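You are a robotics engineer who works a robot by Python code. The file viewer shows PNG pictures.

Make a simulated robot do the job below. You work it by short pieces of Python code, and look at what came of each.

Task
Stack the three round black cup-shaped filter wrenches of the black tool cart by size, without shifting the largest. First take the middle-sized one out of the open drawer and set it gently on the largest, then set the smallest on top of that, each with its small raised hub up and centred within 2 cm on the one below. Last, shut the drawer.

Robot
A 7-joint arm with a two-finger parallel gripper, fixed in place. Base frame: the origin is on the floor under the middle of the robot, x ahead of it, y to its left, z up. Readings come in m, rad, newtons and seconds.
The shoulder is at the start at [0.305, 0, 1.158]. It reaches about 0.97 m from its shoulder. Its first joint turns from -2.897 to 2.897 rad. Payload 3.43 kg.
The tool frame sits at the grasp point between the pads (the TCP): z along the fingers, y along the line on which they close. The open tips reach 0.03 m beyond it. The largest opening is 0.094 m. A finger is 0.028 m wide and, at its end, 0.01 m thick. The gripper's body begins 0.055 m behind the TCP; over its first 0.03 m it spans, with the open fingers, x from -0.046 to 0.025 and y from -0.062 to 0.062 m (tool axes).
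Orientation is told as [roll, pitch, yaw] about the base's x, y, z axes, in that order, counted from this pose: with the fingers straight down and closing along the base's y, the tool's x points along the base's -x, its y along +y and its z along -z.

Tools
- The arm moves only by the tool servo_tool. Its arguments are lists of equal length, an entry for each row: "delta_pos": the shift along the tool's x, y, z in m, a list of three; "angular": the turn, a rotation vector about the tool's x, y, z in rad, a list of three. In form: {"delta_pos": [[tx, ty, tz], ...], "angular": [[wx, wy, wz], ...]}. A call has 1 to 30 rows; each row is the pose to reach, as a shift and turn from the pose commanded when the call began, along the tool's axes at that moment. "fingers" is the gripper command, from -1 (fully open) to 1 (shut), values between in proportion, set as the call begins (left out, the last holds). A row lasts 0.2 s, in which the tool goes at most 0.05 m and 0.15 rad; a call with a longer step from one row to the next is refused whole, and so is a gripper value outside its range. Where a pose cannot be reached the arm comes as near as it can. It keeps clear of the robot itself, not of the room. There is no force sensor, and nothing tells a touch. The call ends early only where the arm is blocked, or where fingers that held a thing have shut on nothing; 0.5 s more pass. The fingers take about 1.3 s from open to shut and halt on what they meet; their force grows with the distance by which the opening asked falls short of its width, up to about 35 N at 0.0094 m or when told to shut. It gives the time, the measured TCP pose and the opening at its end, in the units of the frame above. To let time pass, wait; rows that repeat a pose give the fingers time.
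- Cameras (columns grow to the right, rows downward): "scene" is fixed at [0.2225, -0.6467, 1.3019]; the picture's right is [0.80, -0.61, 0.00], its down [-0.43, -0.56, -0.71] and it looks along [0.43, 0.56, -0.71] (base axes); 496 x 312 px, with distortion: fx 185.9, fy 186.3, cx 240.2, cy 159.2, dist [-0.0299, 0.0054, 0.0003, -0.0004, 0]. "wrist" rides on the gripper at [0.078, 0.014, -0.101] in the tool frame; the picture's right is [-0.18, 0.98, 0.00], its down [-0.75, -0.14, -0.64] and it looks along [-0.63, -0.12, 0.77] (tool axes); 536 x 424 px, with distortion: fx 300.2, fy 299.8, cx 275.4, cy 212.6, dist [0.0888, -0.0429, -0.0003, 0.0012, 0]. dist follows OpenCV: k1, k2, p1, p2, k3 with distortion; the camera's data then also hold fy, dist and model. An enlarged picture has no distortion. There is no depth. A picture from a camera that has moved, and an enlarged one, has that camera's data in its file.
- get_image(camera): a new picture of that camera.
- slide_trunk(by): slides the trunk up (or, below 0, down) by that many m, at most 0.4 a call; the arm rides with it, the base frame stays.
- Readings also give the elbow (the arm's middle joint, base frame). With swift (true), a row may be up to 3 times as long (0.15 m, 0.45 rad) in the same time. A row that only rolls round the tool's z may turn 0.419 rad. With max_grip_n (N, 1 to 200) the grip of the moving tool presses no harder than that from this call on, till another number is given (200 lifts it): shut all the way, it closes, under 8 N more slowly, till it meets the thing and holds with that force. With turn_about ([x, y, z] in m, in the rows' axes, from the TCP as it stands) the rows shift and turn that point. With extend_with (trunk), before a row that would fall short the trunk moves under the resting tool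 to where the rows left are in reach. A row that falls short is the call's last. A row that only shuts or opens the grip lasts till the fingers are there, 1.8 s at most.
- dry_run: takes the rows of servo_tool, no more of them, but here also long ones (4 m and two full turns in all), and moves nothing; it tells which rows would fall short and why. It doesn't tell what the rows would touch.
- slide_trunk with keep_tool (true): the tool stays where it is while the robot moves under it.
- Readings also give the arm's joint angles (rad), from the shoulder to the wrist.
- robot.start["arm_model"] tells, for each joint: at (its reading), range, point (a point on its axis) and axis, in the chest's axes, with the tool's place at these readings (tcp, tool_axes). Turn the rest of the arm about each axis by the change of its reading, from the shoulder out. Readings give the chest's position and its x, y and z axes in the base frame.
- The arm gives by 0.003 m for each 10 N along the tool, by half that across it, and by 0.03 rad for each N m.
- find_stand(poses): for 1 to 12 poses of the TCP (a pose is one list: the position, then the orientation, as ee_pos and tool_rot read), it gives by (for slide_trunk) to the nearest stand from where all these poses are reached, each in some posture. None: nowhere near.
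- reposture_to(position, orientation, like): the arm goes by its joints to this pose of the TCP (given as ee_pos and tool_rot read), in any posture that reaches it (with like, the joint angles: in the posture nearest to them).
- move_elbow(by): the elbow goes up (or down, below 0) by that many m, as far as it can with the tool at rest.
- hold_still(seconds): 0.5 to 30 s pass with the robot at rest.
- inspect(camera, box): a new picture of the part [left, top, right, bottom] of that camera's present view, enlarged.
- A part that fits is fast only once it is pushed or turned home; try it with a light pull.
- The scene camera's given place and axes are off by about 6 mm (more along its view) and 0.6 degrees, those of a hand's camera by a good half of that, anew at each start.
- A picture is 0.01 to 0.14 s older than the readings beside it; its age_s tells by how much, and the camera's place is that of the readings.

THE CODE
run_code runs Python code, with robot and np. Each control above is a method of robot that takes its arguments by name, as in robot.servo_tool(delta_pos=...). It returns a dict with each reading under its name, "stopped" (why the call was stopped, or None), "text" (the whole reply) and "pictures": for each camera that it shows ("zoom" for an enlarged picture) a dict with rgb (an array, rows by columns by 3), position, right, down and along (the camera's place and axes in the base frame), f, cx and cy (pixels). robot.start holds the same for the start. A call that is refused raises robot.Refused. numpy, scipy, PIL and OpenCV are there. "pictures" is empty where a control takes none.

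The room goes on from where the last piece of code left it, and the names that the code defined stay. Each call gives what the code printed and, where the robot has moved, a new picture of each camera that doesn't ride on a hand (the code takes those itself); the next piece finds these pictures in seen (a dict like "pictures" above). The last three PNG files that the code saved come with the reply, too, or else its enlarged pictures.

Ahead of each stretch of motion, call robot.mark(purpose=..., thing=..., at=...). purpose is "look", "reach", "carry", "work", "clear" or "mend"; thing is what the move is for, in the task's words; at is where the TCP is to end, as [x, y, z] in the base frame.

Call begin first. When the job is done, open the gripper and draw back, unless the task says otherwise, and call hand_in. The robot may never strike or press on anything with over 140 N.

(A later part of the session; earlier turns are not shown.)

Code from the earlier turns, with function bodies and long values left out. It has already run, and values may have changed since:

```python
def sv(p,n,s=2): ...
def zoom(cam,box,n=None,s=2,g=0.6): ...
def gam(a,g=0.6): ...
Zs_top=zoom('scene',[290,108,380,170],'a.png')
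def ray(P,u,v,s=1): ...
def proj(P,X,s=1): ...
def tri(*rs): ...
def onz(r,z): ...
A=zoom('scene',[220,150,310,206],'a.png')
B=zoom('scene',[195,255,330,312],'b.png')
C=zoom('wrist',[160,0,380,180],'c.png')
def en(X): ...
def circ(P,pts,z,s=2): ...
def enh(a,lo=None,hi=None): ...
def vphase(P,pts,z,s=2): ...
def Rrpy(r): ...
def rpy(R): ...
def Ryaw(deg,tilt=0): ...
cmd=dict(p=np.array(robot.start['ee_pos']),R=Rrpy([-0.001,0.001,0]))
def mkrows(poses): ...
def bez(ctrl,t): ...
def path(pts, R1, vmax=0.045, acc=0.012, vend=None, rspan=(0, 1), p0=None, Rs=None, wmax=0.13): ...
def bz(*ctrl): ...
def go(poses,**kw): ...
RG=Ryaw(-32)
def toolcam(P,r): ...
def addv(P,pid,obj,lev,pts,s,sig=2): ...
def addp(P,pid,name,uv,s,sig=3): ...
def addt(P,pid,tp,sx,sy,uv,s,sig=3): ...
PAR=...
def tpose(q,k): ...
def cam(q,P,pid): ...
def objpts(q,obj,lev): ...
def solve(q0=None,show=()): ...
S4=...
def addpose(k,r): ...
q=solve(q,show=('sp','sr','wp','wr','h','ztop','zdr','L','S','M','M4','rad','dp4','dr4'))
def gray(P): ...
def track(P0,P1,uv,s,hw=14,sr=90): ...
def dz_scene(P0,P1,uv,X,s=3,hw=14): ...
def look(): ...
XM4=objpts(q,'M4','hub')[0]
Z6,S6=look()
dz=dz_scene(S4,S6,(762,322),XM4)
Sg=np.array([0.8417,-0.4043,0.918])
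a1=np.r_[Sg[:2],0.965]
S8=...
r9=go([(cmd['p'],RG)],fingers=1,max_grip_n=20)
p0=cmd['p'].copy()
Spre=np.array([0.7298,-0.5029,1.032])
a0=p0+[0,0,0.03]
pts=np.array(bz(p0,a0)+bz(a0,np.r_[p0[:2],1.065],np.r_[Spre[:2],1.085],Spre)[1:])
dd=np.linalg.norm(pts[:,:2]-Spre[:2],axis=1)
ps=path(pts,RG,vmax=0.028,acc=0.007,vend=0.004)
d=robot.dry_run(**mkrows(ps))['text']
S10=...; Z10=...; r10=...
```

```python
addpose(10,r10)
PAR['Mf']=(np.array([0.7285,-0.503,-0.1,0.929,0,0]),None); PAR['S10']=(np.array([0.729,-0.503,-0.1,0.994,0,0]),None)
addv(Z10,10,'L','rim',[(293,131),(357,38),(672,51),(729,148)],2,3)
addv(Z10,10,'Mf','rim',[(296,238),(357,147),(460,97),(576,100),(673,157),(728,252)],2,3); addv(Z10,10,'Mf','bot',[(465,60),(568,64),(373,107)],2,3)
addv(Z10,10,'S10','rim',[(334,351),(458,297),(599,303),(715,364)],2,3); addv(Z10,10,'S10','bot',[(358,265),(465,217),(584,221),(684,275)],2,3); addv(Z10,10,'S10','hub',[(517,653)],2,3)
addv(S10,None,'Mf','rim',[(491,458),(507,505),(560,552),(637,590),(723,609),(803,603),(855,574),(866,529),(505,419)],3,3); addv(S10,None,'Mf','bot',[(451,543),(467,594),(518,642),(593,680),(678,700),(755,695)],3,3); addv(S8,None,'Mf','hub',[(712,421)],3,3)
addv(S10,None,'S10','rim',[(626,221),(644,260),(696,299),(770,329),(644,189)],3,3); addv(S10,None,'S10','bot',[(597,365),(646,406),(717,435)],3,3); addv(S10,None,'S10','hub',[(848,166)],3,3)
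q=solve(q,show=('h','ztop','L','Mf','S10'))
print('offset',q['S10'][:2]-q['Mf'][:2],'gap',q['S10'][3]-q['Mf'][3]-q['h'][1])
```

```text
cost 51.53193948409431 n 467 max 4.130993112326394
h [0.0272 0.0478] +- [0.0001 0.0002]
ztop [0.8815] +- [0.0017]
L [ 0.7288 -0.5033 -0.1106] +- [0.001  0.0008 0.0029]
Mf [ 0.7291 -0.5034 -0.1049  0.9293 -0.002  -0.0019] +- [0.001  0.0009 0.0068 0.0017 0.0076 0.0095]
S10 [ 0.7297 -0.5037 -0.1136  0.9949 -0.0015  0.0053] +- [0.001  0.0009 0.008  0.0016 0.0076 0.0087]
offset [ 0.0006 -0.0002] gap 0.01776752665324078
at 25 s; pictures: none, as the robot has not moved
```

```python
tgt=cmd['p']+[-0.0005,0.0002,-0.0205]
robot.mark(purpose='carry',thing='smallest filter wrench onto the middle-sized one',at=tgt.tolist())
ps=path(bz(cmd['p'],tgt),RG,vmax=0.007,acc=0.005,vend=0.0012); print(len(ps))
r11=go(ps)
Z11,S11=look()
XS=objpts(q,'S10','hub')[0]
print(dz_scene(S10,S11,(848,166),XS,hw=9),dz_scene(S10,S11,(696,299),XS+[-0.034,0.005,-0.02],hw=14))
```

```text
7
time: 26.6
ee_pos: [0.7289, -0.5022, 1.014]
tool_rot: [0.001, -0.002, -0.56]
gripper_width: 0.0707
joint angles: [0.278, 1.625, 1.477, 1.272, -1.592, -1.676, -0.993]
elbow: [0.678, -0.1474, 1.1841]
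joints allow a turn about the tool's z of: [3.84, -1.92]
trunk travel left (down, up): [-0.273, 0.217]
chest position: [0.3073, -0.0005, 1.1572]
chest axes: [[1.0, 0.0, -0.0015], [0.0, 1.0, 0.0005], [0.0015, -0.0005, 1.0]]
cmd [ 0.7293 -0.5027  1.0115] [ 0.      0.     -0.5585] err [-0.0004  0.0005  0.0025]
(np.float64(-0.01845), array([-3.5, -1.8]), 0.977) (np.float64(-0.0185), array([-1.6, -0.8]), 0.994)
at 27 s; pictures: scene, a.png, b.png
```

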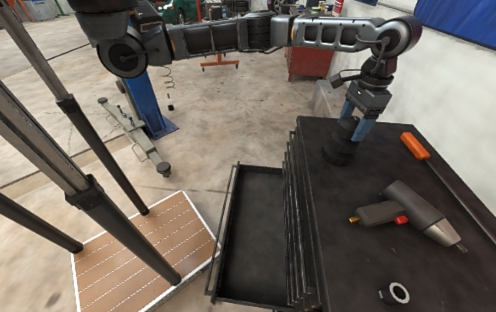

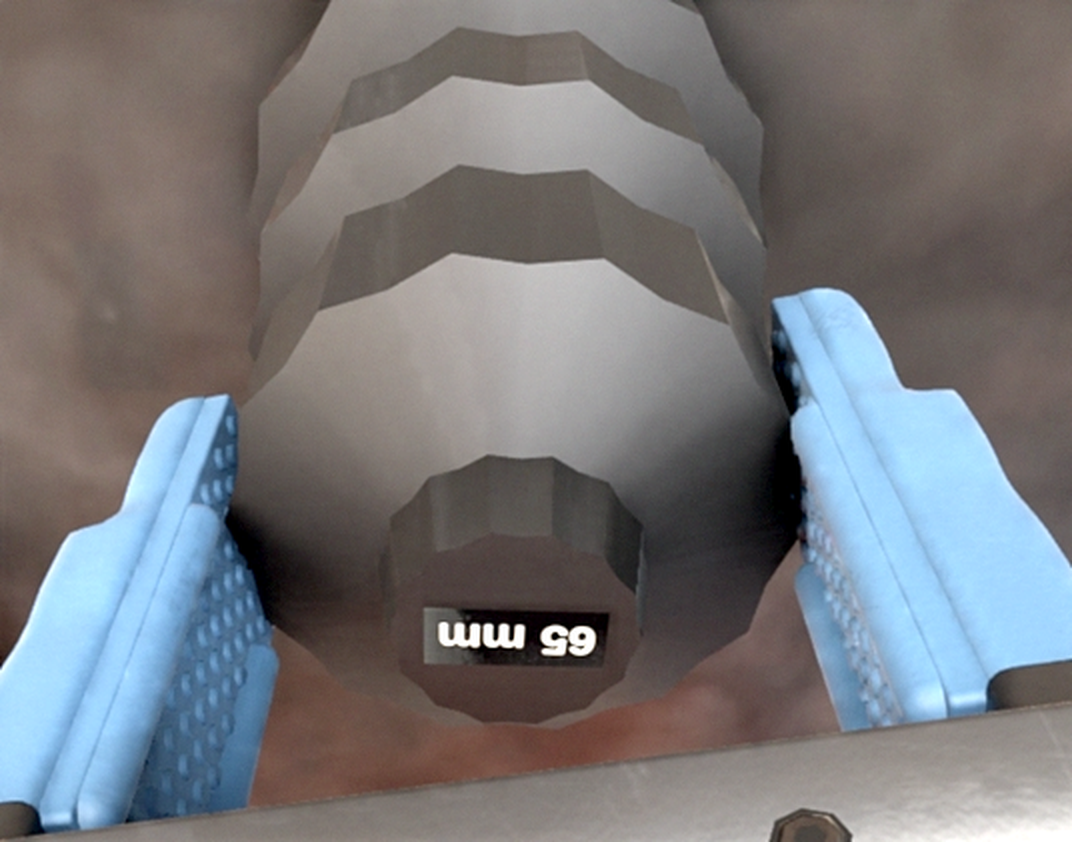

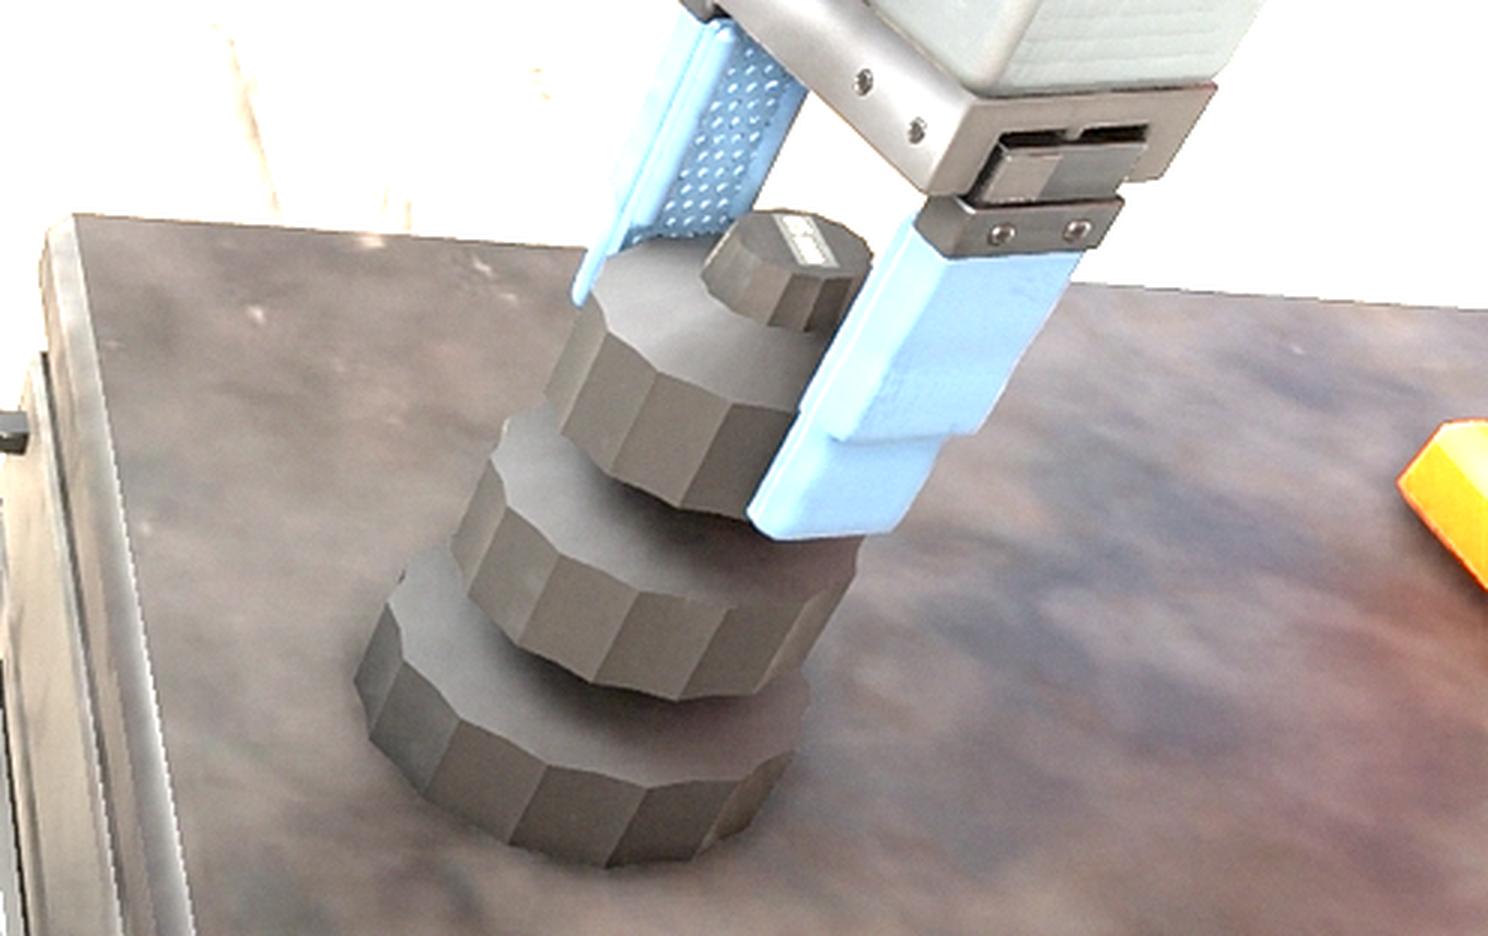

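```python
robot.mark(purpose='clear',thing='smallest filter wrench',at=[0.68,-0.47,1.07])
r12=go([(cmd['p'],RG)],fingers=-1)
Z12,S12=look(); print(track(S11,S12,(806,240),3,12,20))
cs=lambda P:cam(q,P,None)
h1=tri(ray(cs(Zs_top),39,233,2),ray(cam(q,C,0),545,655,2)); h4=tri(ray(cs(A),694,122,2),ray(cam(q,C,0),549,438,2)); h3=tri(ray(cs(A),717,22,2),ray(cam(q,C,0),549,499,2))
print(h1,h3,h4)
h1n=onz(ray(cs(B),802,385,2),h1[0][2]); dv=h1[0]-h1n; a=np.arctan2(dv[1],dv[0]); print(np.degrees(a))
e=np.array([np.cos(a),np.sin(a),0]); n=np.array([np.sin(a),-np.cos(a),0])
print(en(h1[0]),en(h1n),en(h3[0]),en(h4[0]),en(onz(ray(cs(B),684,472,2),h4[0][2])))
z5=h4[0][2]-(h1[0][2]-h4[0][2])/3
for z in (z5,z5-0.01): print('h5',en(onz(ray(cs(A),141,161,2),z)),en(onz(ray(cs(B),75,394,2),z)))
p1=tri(ray(cs(Zs_top),100,191,2),ray(cam(q,C,0),549,768,2)); print('panel1',en(p1[0]))
z=p1[0][2]-h1[0][2]+z5; print('panel5',en(onz(ray(cs(A),204,124,2),z)),en(onz(ray(cs(B),123,452,2),z)))
D1=zoom('scene',[198,275,250,310],'a.png',3); D2=zoom('scene',[275,270,335,312],'c.png',3)
```

```text
time: 27.6
ee_pos: [0.7287, -0.5022, 1.0137]
tool_rot: [0.0, -0.002, -0.559]
gripper_width: 0.0937
joint angles: [0.278, 1.623, 1.478, 1.271, -1.592, -1.674, -0.991]
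elbow: [0.6783, -0.1477, 1.1777]
joints allow a turn about the tool's z of: [3.84, -1.92]
trunk travel left (down, up): [-0.273, 0.217]
chest position: [0.3074, -0.0006, 1.157]
chest axes: [[1.0, 0.0, -0.0016], [0.0, 1.0, 0.0006], [0.0016, -0.0006, 1.0]]
cmd [ 0.7293 -0.5027  1.0115] [ 0.      0.     -0.5585] err [-0.0006  0.0005  0.0022]
(array([806.1715, 239.819 ]), 0.999)
(array([ 0.7651, -0.2825,  0.8355]), [np.float64(0.0007570187102573202), np.float64(0.0007570187102571143)]) (array([ 0.765 , -0.2823,  0.7156]), [np.float64(0.00022320958943226586), np.float64(0.0002232095894323933)]) (array([ 0.7641, -0.2827,  0.6557]), [np.float64(9.422605218964071e-05), np.float64(9.422605218958568e-05)])
44.83475548516053
[0.3434 0.7398 0.8355] [-0.2215  0.7398  0.8355] [0.3434 0.7396 0.7156] [0.3425 0.7392 0.6557] [-0.2218  0.7393  0.6557]
h5 [0.3427 0.4892 0.5957] [-0.2214  0.4915  0.5957]
h5 [0.3519 0.4874 0.5857] [-0.2201  0.4897  0.5857]
panel1 [0.3622 0.7649 0.8463]
panel5 [0.3605 0.5171 0.6065] [-0.2391  0.5184  0.6065]
at 28 s; pictures: scene, b.png, a.png, c.png
```

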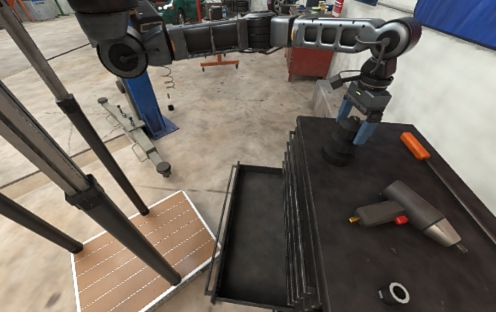

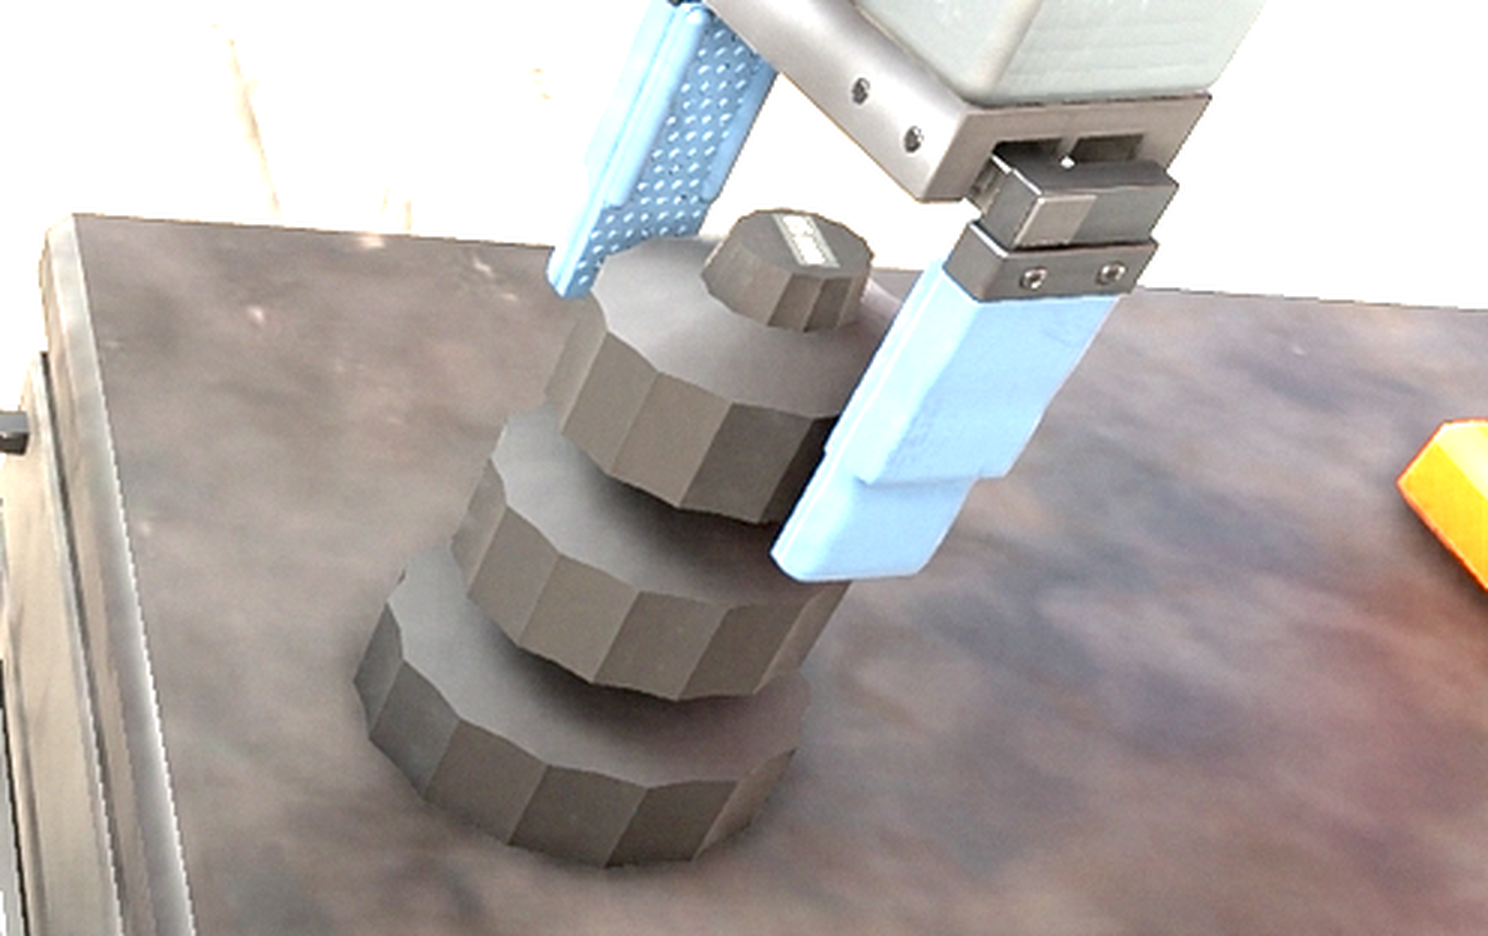

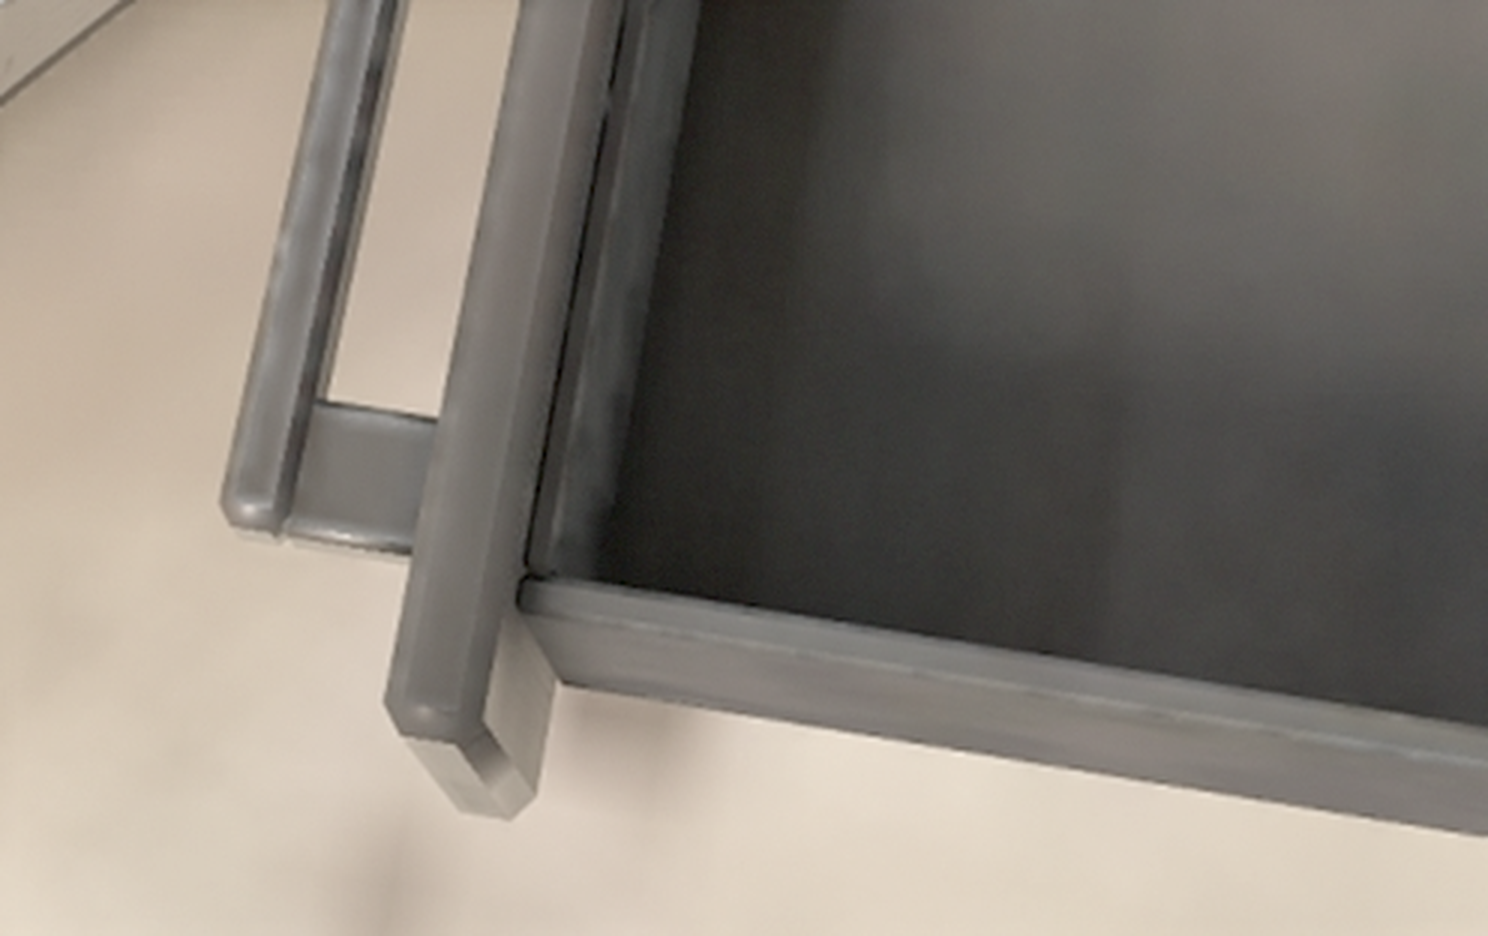

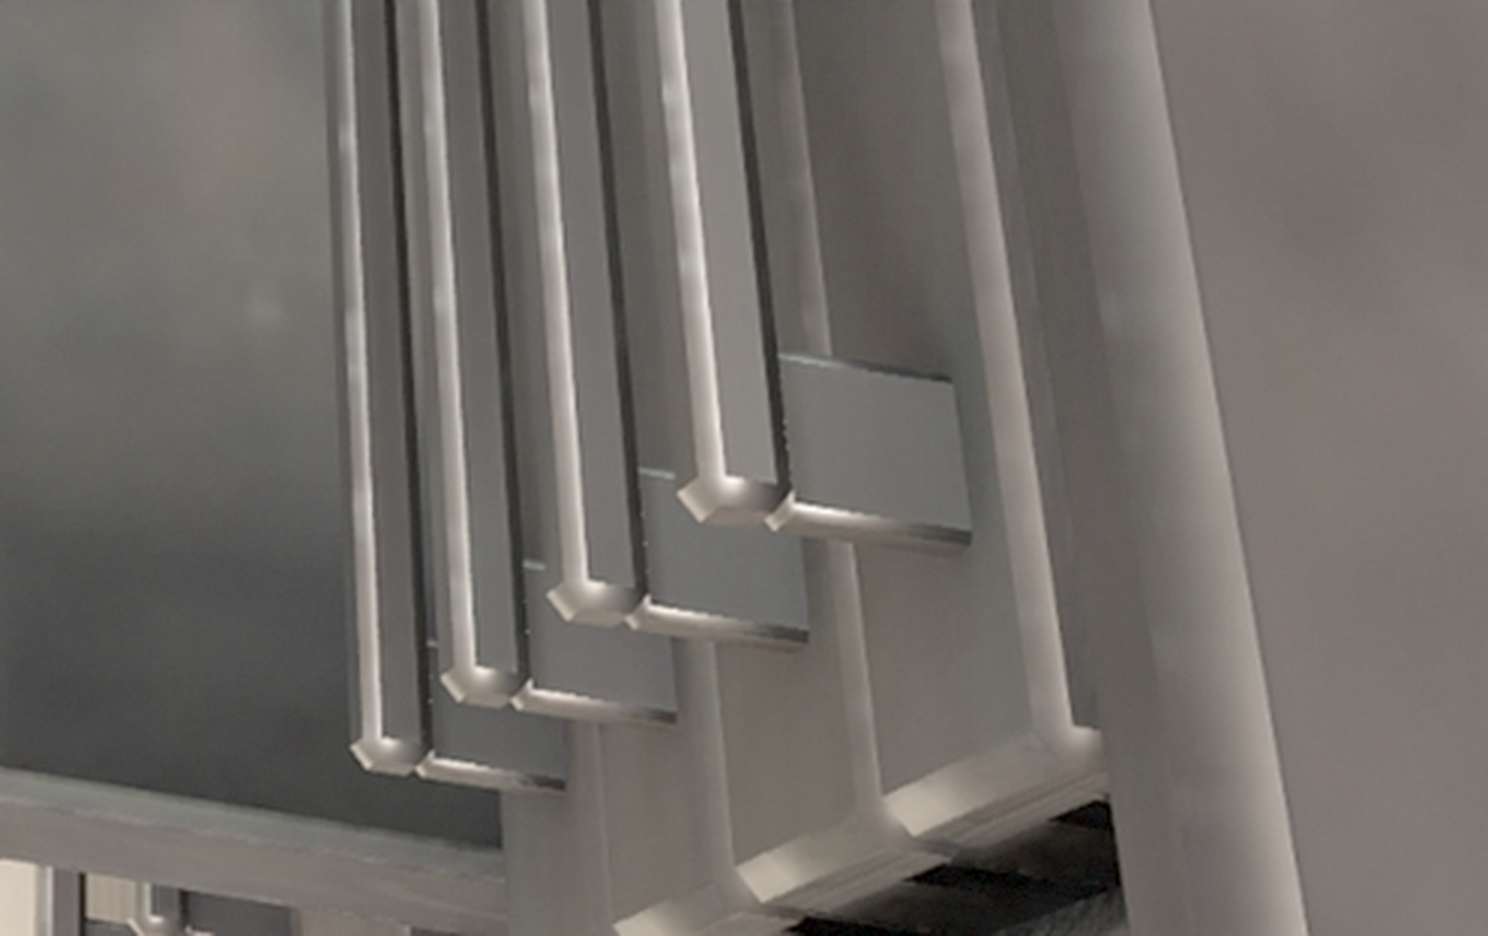

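```python
def W(E,N,Z): return E*e+N*n+np.array([0,0,Z])
yawc=np.degrees(a)-90
RP=Ryaw(yawc,45); print('tool z in en',en(RP[:,2]),'x',en(RP[:,0]))
corner=np.array([-0.014,0,0.03])
def tcp_for(E,N,Z): return W(E,N,Z)-RP@corner
E0=0.07
Ppre=tcp_for(E0,0.458,0.587); Pend=tcp_for(E0,0.737,0.587)
p0=cmd['p'].copy(); a0=p0+[0,0,0.015]
pts=np.array(bz(p0,a0)+bz(a0,p0+[0,0,0.11],W(0.17,0.62,1.10),W(0.10,0.45,0.90),W(E0,0.385,0.66),Ppre)[1:])
psD=path(pts,RP,vmax=0.046,acc=0.008,vend=0.008,rspan=(0.15,0.9)); print(len(psD))
hand=np.array([[x,y,z] for x in(-.014,.014) for y in(-.06,-.047,.047,.06) for z in(0.03,-0.01,-0.055)]+[[x,y,z] for x in(-.046,.025) for y in(-.062,0,.062) for z in(-0.055,-0.085)]+[[-.07,0,-.12],[.1,0.014,-.1]])
def boxd(X,lo,hi): return np.linalg.norm(np.maximum(np.maximum(lo-X,X-hi),0),axis=1).min()
for p,R in psD:
    H=p+hand@R.T; X=np.array([en(h) for h in H])
    rr=np.linalg.norm(H[:,:2]-q['L'][:2],axis=1); ds=min(np.hypot(np.maximum(rr-r_,0),np.maximum(H[:,2]-z_,0)).min() for r_,z_ in((0.036,1.005),(0.016,1.025)))
    print(en(p),round(boxd(X,np.array([-.28,.735,0]),np.array([.4,1.3,.882])),3),round(boxd(X,np.array([-.25,.485,.54]),np.array([.37,.76,.608])),3),round(ds,3))
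print(robot.dry_run(**mkrows(psD+[((Ppre+Pend)/2,RP),(Pend,RP)]))['text'])
```

```text
tool z in en [ 0.      0.7071 -0.7071] x [ 0.     -0.7071 -0.7071]
23
[0.1627 0.8707 1.0157] 0.104 0.387 0.012
[0.1627 0.8707 1.0277] 0.116 0.398 0.012
[0.1628 0.8653 1.0465] 0.134 0.416 0.015
[0.1626 0.8446 1.0639] 0.152 0.43 0.027
[0.1613 0.8104 1.0715] 0.16 0.434 0.042
[0.1584 0.7679 1.0682] 0.156 0.43 0.064
[0.154  0.7247 1.0559] 0.144 0.417 0.098
[0.1488 0.6837 1.0377] 0.129 0.398 0.135
[0.1427 0.6453 1.0148] 0.122 0.374 0.169
[0.1361 0.6093 0.9883] 0.126 0.347 0.2
[0.1291 0.5759 0.9588] 0.139 0.317 0.234
[0.1218 0.5451 0.9266] 0.16 0.284 0.271
[0.1143 0.5169 0.892 ] 0.187 0.25 0.295
[0.1067 0.4915 0.8555] 0.212 0.214 0.318
[0.0993 0.4689 0.8171] 0.234 0.176 0.339
[0.092  0.4495 0.7769] 0.254 0.139 0.356
[0.085  0.4336 0.7352] 0.27 0.104 0.371
[0.079  0.4225 0.6944] 0.281 0.075 0.382
[0.0746 0.4173 0.6598] 0.287 0.055 0.387
[0.0719 0.417  0.6324] 0.287 0.039 0.388
[0.0705 0.4203 0.613 ] 0.284 0.034 0.384
[0.07   0.4247 0.6019] 0.279 0.029 0.38
[0.07   0.4269 0.5983] 0.277 0.027 0.378
would fall short: row 12, 13, 14, 15, 16, 17, 18, 19, 20, 21, 22, 23, 24 (row 12: joint 4 at its end (1 is at the shoulder); short by 0.029 m and 0.052 rad; another posture of the arm reaches the last pose; with extend_with the robot looks for a place from which the rows are in reach)
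at 28 s; pictures: scene
```

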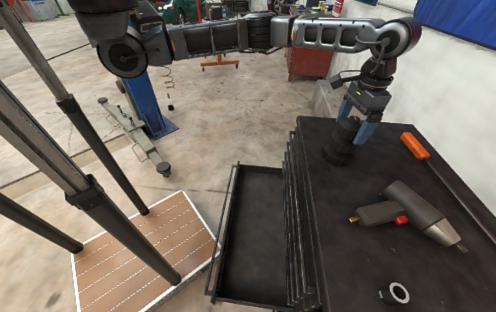

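```python
def mk(E0,tilt,rs):
    RP=Ryaw(yawc,tilt); f=lambda N:W(E0,N,0.587)-RP@corner
    Ppre=f(0.458); Pend=f(0.737)
    pts=np.array(bz(p0,a0)+bz(a0,p0+[0,0,0.11],W(0.15,0.60,1.13),W(E0,0.58,0.80),W(E0,0.40,0.72),Ppre)[1:])
    return path(pts,RP,vmax=0.046,acc=0.008,vend=0.008,rspan=rs),RP,Ppre,Pend
for E0_,tilt,rs in ((0.06,45,(0.4,0.98)),(0.06,40,(0.4,0.98)),(0.02,40,(0.4,0.98)),(-0.02,40,(0.4,0.98))):
    ps,RP_,Ppre_,Pend_=mk(E0_,tilt,rs)
    wd=[np.linalg.norm(p-0.205*R[:,2]-[0.305,0,1.158]) for p,R in ps]
    cl=np.array([[boxd(np.array([en(h) for h in p+hand@R.T]),lo,hi) for lo,hi in ((np.array([-.28,.735,0]),np.array([.4,1.3,.882])),(np.array([-.25,.485,.54]),np.array([.37,.76,.608])))] for p,R in ps]).min(0)
    print(E0_,tilt,len(ps),round(min(wd),3),cl,robot.dry_run(**mkrows(ps+[((Ppre_+Pend_)/2,RP_),(Pend_,RP_)]))['text'])
```

```text
0.06 45 23 0.306 [0.0947 0.027 ] would fall short: row 19, 20, 21, 22, 23, 24 (row 19: joint 3 at its end (1 is at the shoulder); short by 0.019 m and 0.017 rad; another posture of the arm reaches the last pose; with extend_with the robot looks for a place from which the rows are in reach)
0.06 40 22 0.31 [0.0967 0.027 ] would fall short: row 19, 20, 21, 22 (row 19: joint 3 at its end (1 is at the shoulder); short by 0.024 m and 0.017 rad; another posture of the arm reaches the last pose; with extend_with the robot looks for a place from which the rows are in reach)
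0.02 40 23 0.325 [0.0946 0.027 ] every row is in reach
-0.02 40 23 0.344 [0.0946 0.027 ] every row is in reach
at 28 s; pictures: scene
```

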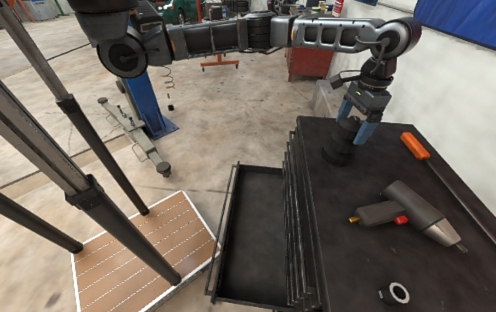

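```python
E0=0.0
ps,RP,Ppre,Pend=mk(E0,40,(0.4,0.98))
d=robot.dry_run(**mkrows(ps+[((Ppre+Pend)/2,RP),(Pend,RP)]))['text']; print(d)
if 'every row' in d:
    robot.mark(purpose='reach',thing='open drawer of the tool cart',at=Ppre.tolist())
    r13=go(ps)
    W13=robot.get_image(camera='wrist')['pictures']['wrist']; sv(dict(rgb=gam(W13['rgb'])),'a.png')
    S13=zoom('scene',[130,170,310,312],'b.png',3)
    S13s=zoom('scene',[305,100,395,172]); sv(dict(rgb=enh(S13s['rgb'],10,100)),'c.png',3)
```

```text
every row is in reach
time: 32.5
ee_pos: [0.3014, -0.302, 0.6026]
tool_rot: [0.007, -0.692, -0.792]
gripper_width: 0.0937
joint angles: [0.726, 1.007, 2.506, 2.063, -0.157, -1.785, -2.515]
elbow: [0.5319, -0.2318, 0.9137]
joints allow a turn about the tool's z of: [5.76, -1.222]
trunk travel left (down, up): [-0.273, 0.217]
chest position: [0.3069, -0.0004, 1.1572]
chest axes: [[1.0, -0.0001, -0.0012], [0.0001, 1.0, 0.0004], [0.0012, -0.0004, 1.0]]
cmd [ 0.3018 -0.3035  0.601 ] [ 0.     -0.6981 -0.7883] err [-0.0004  0.0015  0.0016]
at 33 s; pictures: scene, a.png, b.png, c.png
```

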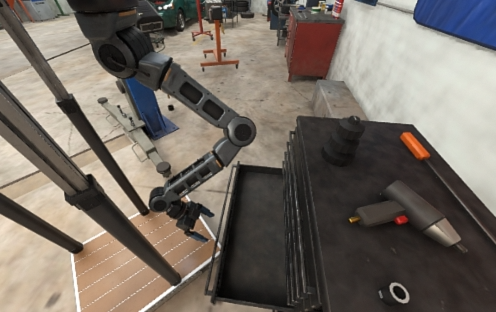

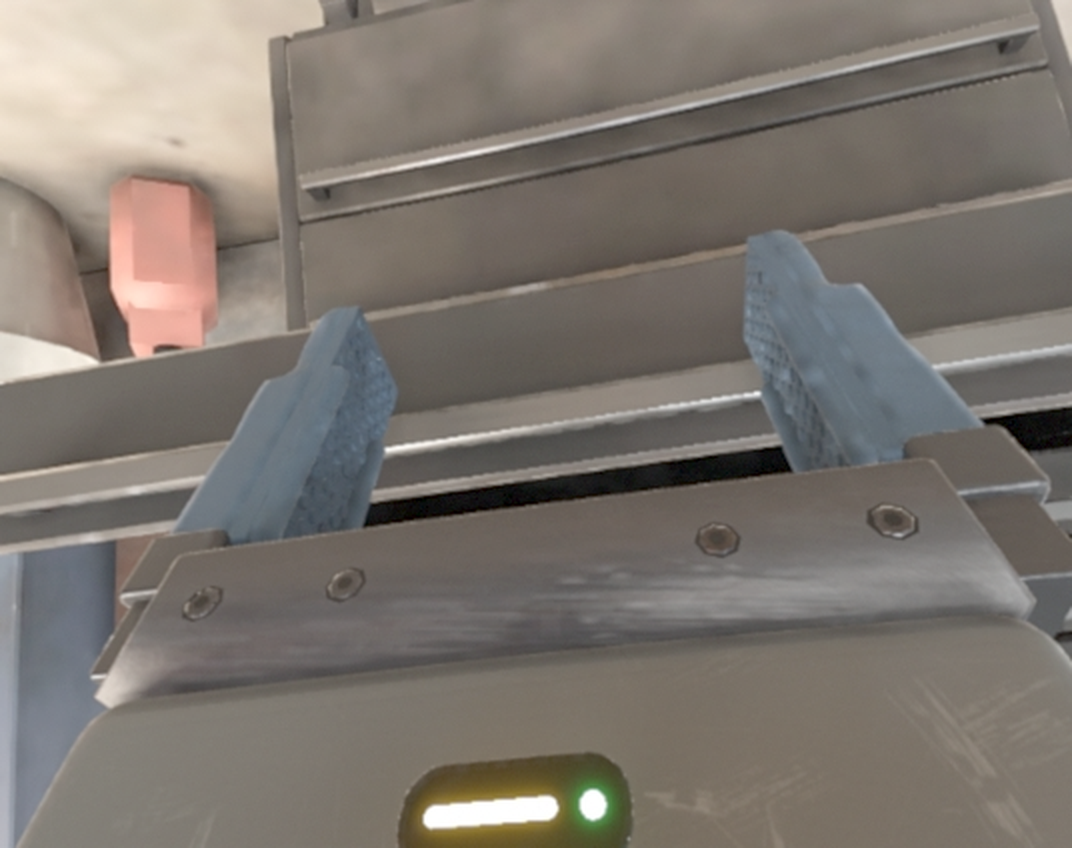

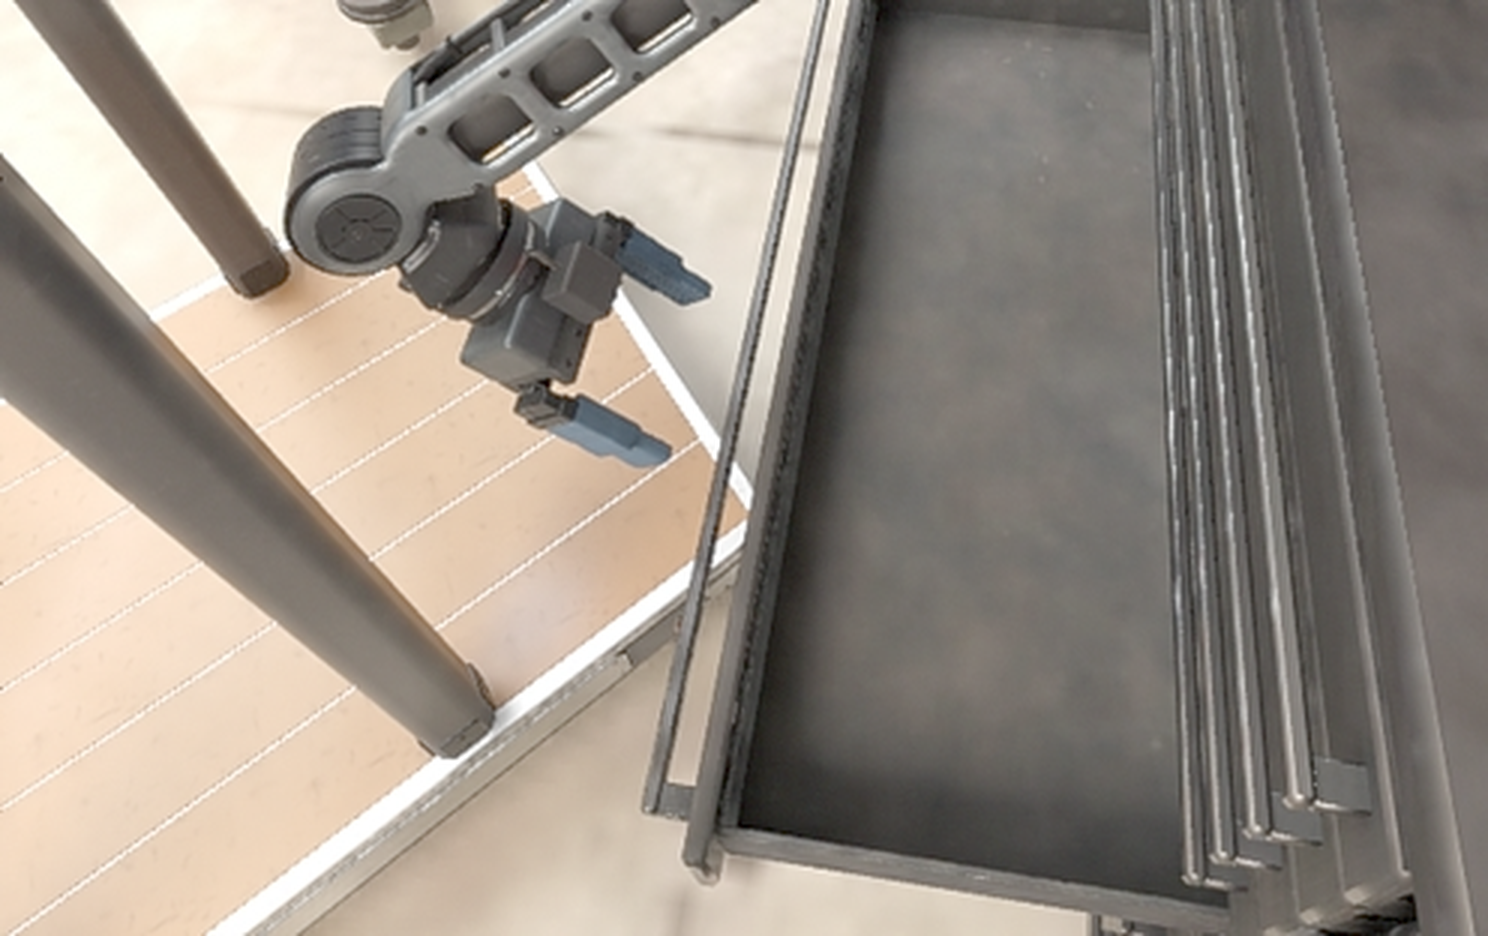

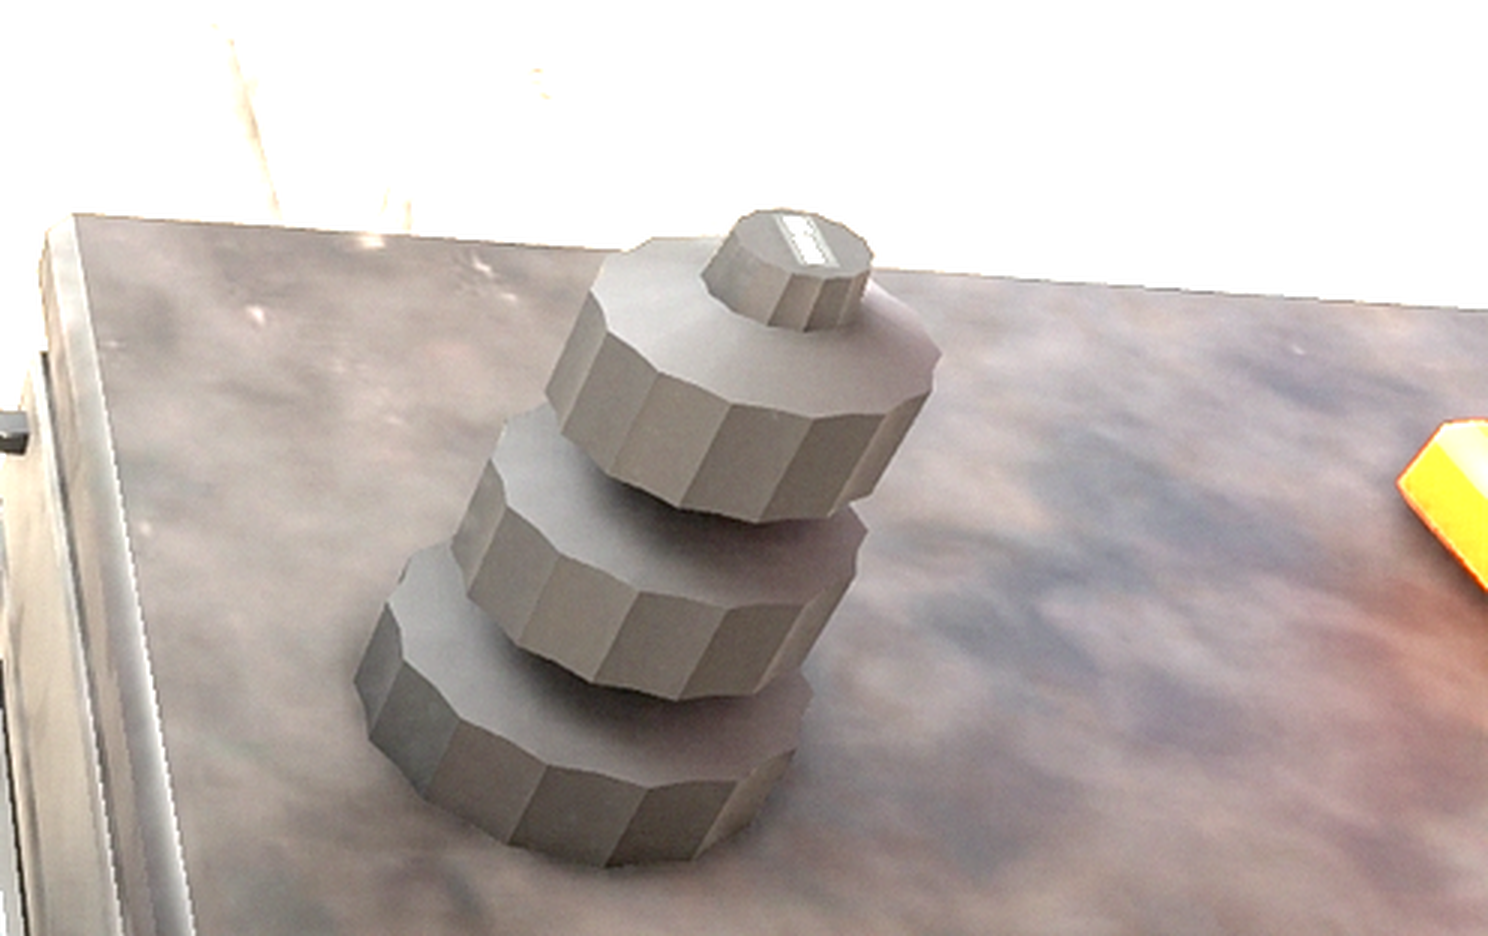

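```python
addpose(13,r13); Cw=cam(q,W13,13)
def onn(r,N): o,d=r; return o+d*(N-o@n)/(d@n)
for uv in ((570,387),(570,422),(570,428)): print(en(onn(ray(Cw,*uv,2),0.486)))
print('panel',en(onn(ray(Cw,570,279,2),0.513)),en(onn(ray(Cw,570,473,2),0.517)))
p,R=tpose(q,13)
for sy in (-1,1): print('tip',en(p+R@np.array([-0.0133,sy*0.047,0.03])))
print('bar front open',en(onz(ray(cs(D1),220,500,3),0.593)),'h4 front',en(onz(ray(cs(D2),352,748,3),0.645)),en(onz(ray(cs(D2),363,738,3),0.654)))
```

```text
[-0.0004  0.486   0.5859]
[-0.0019  0.486   0.597 ]
[-0.0021  0.486   0.5989]
panel [0.0027 0.513  0.5384] [-0.0071  0.517   0.6096]
tip [-0.0461  0.4561  0.5877]
tip [0.0479 0.456  0.5882]
bar front open [-0.2197  0.4865  0.593 ] h4 front [-0.2197  0.7371  0.645 ] [-0.2197  0.7369  0.654 ]
at 33 s; pictures: none, as the robot has not moved
```

```python
p0=cmd['p'].copy()
steps=np.array([5,10,11,11,14,19,22,23,23,23,22,20,18,16,13,11,8,6,4,2])*1e-3; print(steps.sum())
ps=[(p0+s*n+[0,0,0.002*min(1,s/0.02)],RP) for s in np.cumsum(steps)]
d=robot.dry_run(**mkrows(ps))['text']; print(d)
if 'every row' in d:
    robot.mark(purpose='work',thing='shut the drawer',at=ps[-1][0].tolist())
    r14=go(ps)
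    W14=robot.get_image(camera='wrist')['pictures']['wrist']; sv(dict(rgb=gam(W14['rgb'])),'a.png')
    S14=zoom('scene',[220,190,340,270],'b.png',3)
    D3=zoom('scene',[275,270,335,312],'c.png',3)
```

```text
0.281
every row is in reach
time: 36.7
ee_pos: [0.497, -0.4997, 0.6029]
tool_rot: [-0.001, -0.691, -0.783]
gripper_width: 0.0936
joint angles: [0.515, 1.182, 2.269, 1.648, -0.281, -1.19, -2.059]
elbow: [0.6077, -0.2057, 0.9834]
joints allow a turn about the tool's z of: [5.411, -2.269]
trunk travel left (down, up): [-0.273, 0.217]
chest position: [0.3055, -0.0008, 1.1556]
chest axes: [[1.0, 0.0001, -0.0013], [-0.0001, 1.0, 0.0004], [0.0013, -0.0004, 1.0]]
cmd [ 0.4999 -0.5028  0.603 ] [ 0.     -0.6981 -0.7883] err [-0.0029  0.0031 -0.0001]
at 37 s; pictures: scene, a.png, b.png, c.png
```

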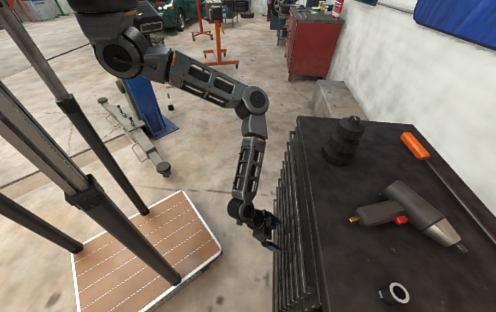

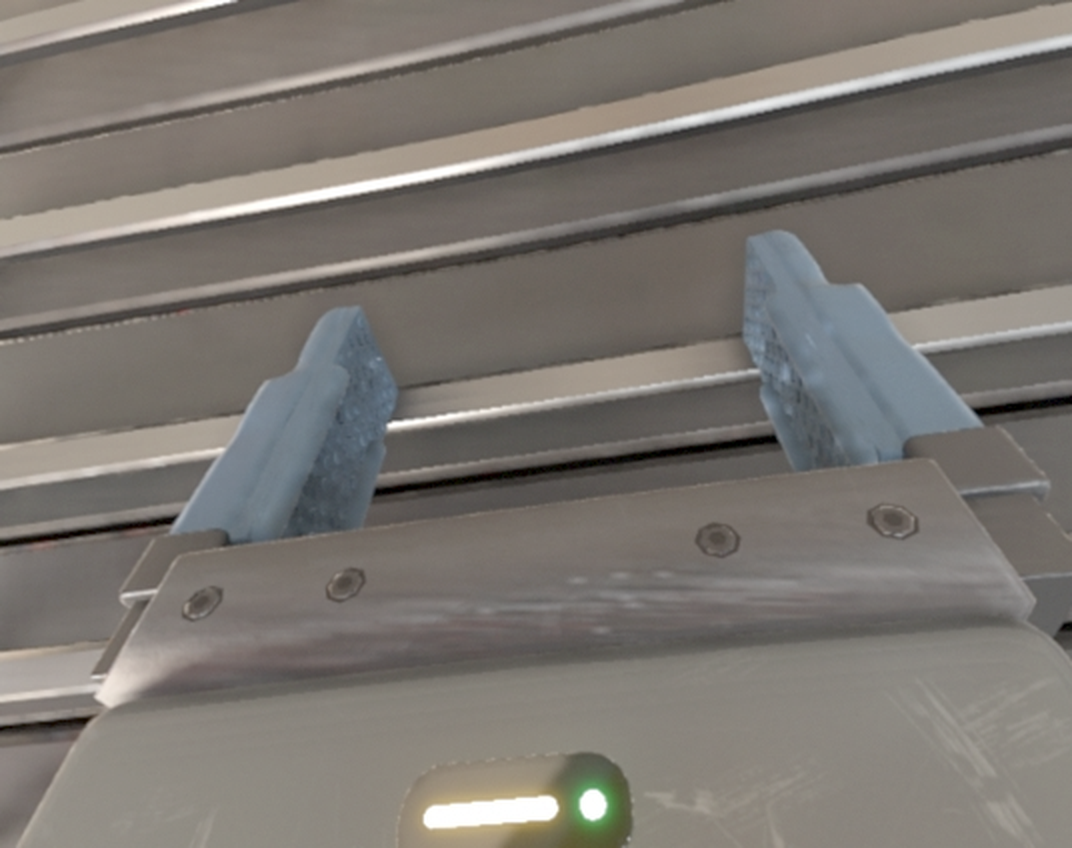

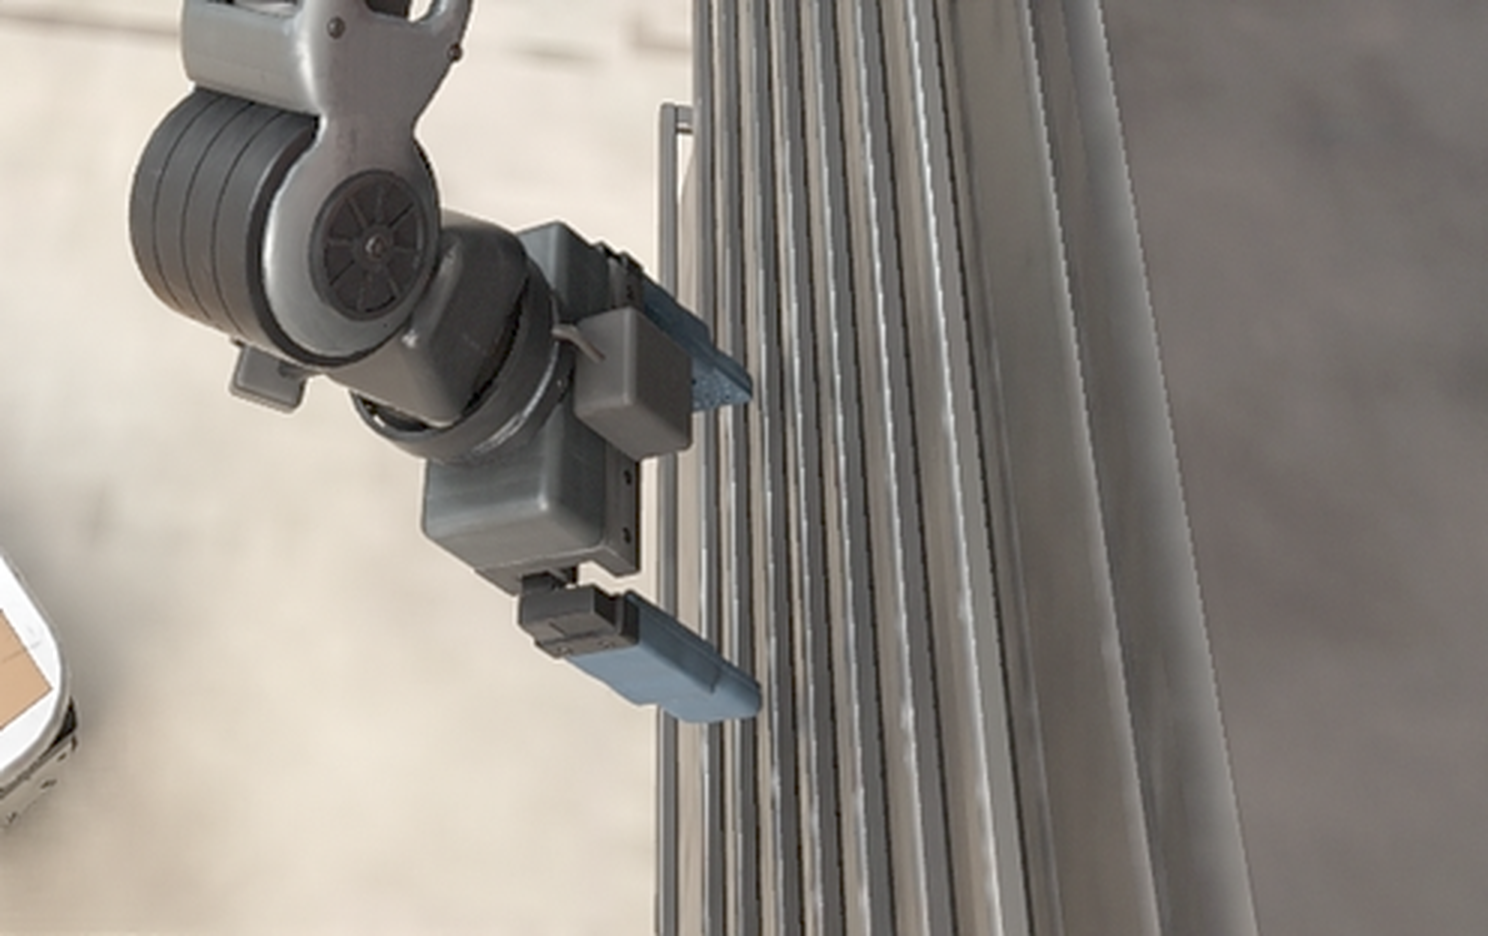

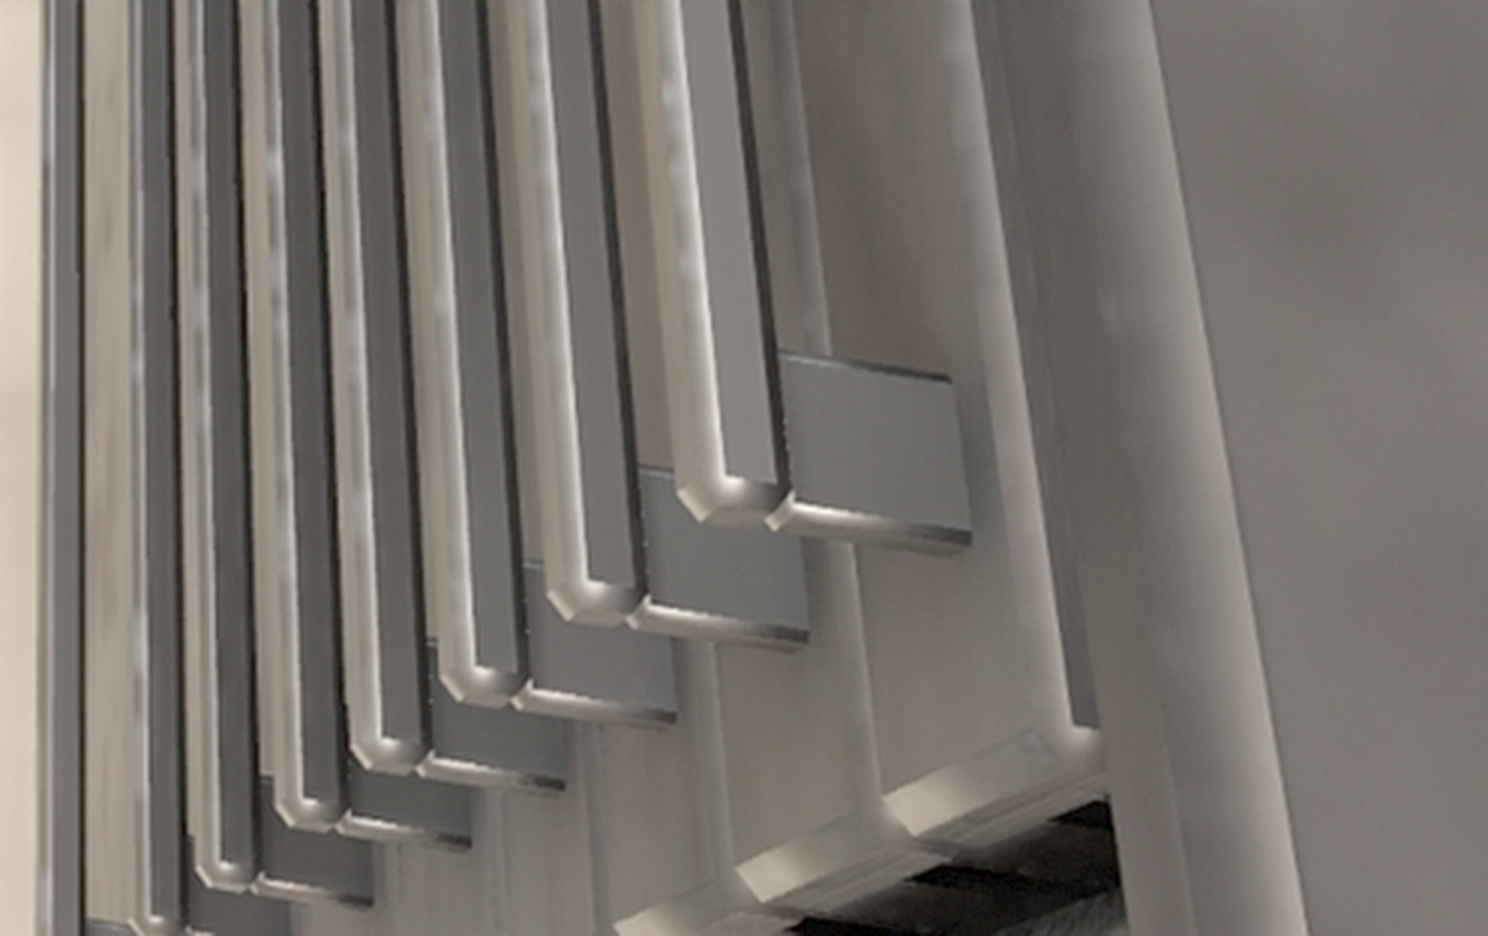

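```python
def flush(D):
    for i,(uv,uv2) in enumerate((((678,494),(971,532)),((547,597),(809,632)),((441,681),(677,713)),((352,748),(567,781)),((274,806),(471,839)))):
        print(i+1,en(onz(ray(cs(D),*uv,3),0.825-0.06*i)),en(onz(ray(cs(D),*uv2,3),0.833-0.06*i)))
flush(D3)
D4=zoom('scene',[272,292,304,312],'c.png',3)
for i in range(2,5): print(i+1,proj(cs(D4),W(-0.2197,0.7371,0.825-0.06*i),3))
```

```text
1 [-0.2193  0.7375  0.825 ] [-0.2201  0.7635  0.833 ]
2 [-0.2196  0.7372  0.765 ] [-0.2203  0.7634  0.773 ]
3 [-0.2198  0.7372  0.705 ] [-0.2204  0.7634  0.713 ]
4 [-0.2197  0.7371  0.645 ] [-0.2205  0.7633  0.653 ]
5 [-0.2198  0.7367  0.585 ] [-0.2208  0.7628  0.593 ]
3 [[876.8334 421.616 ]]
4 [[691.937  564.6132]]
5 [[535.1161 685.8971]]
at 37 s; pictures: c.png
```

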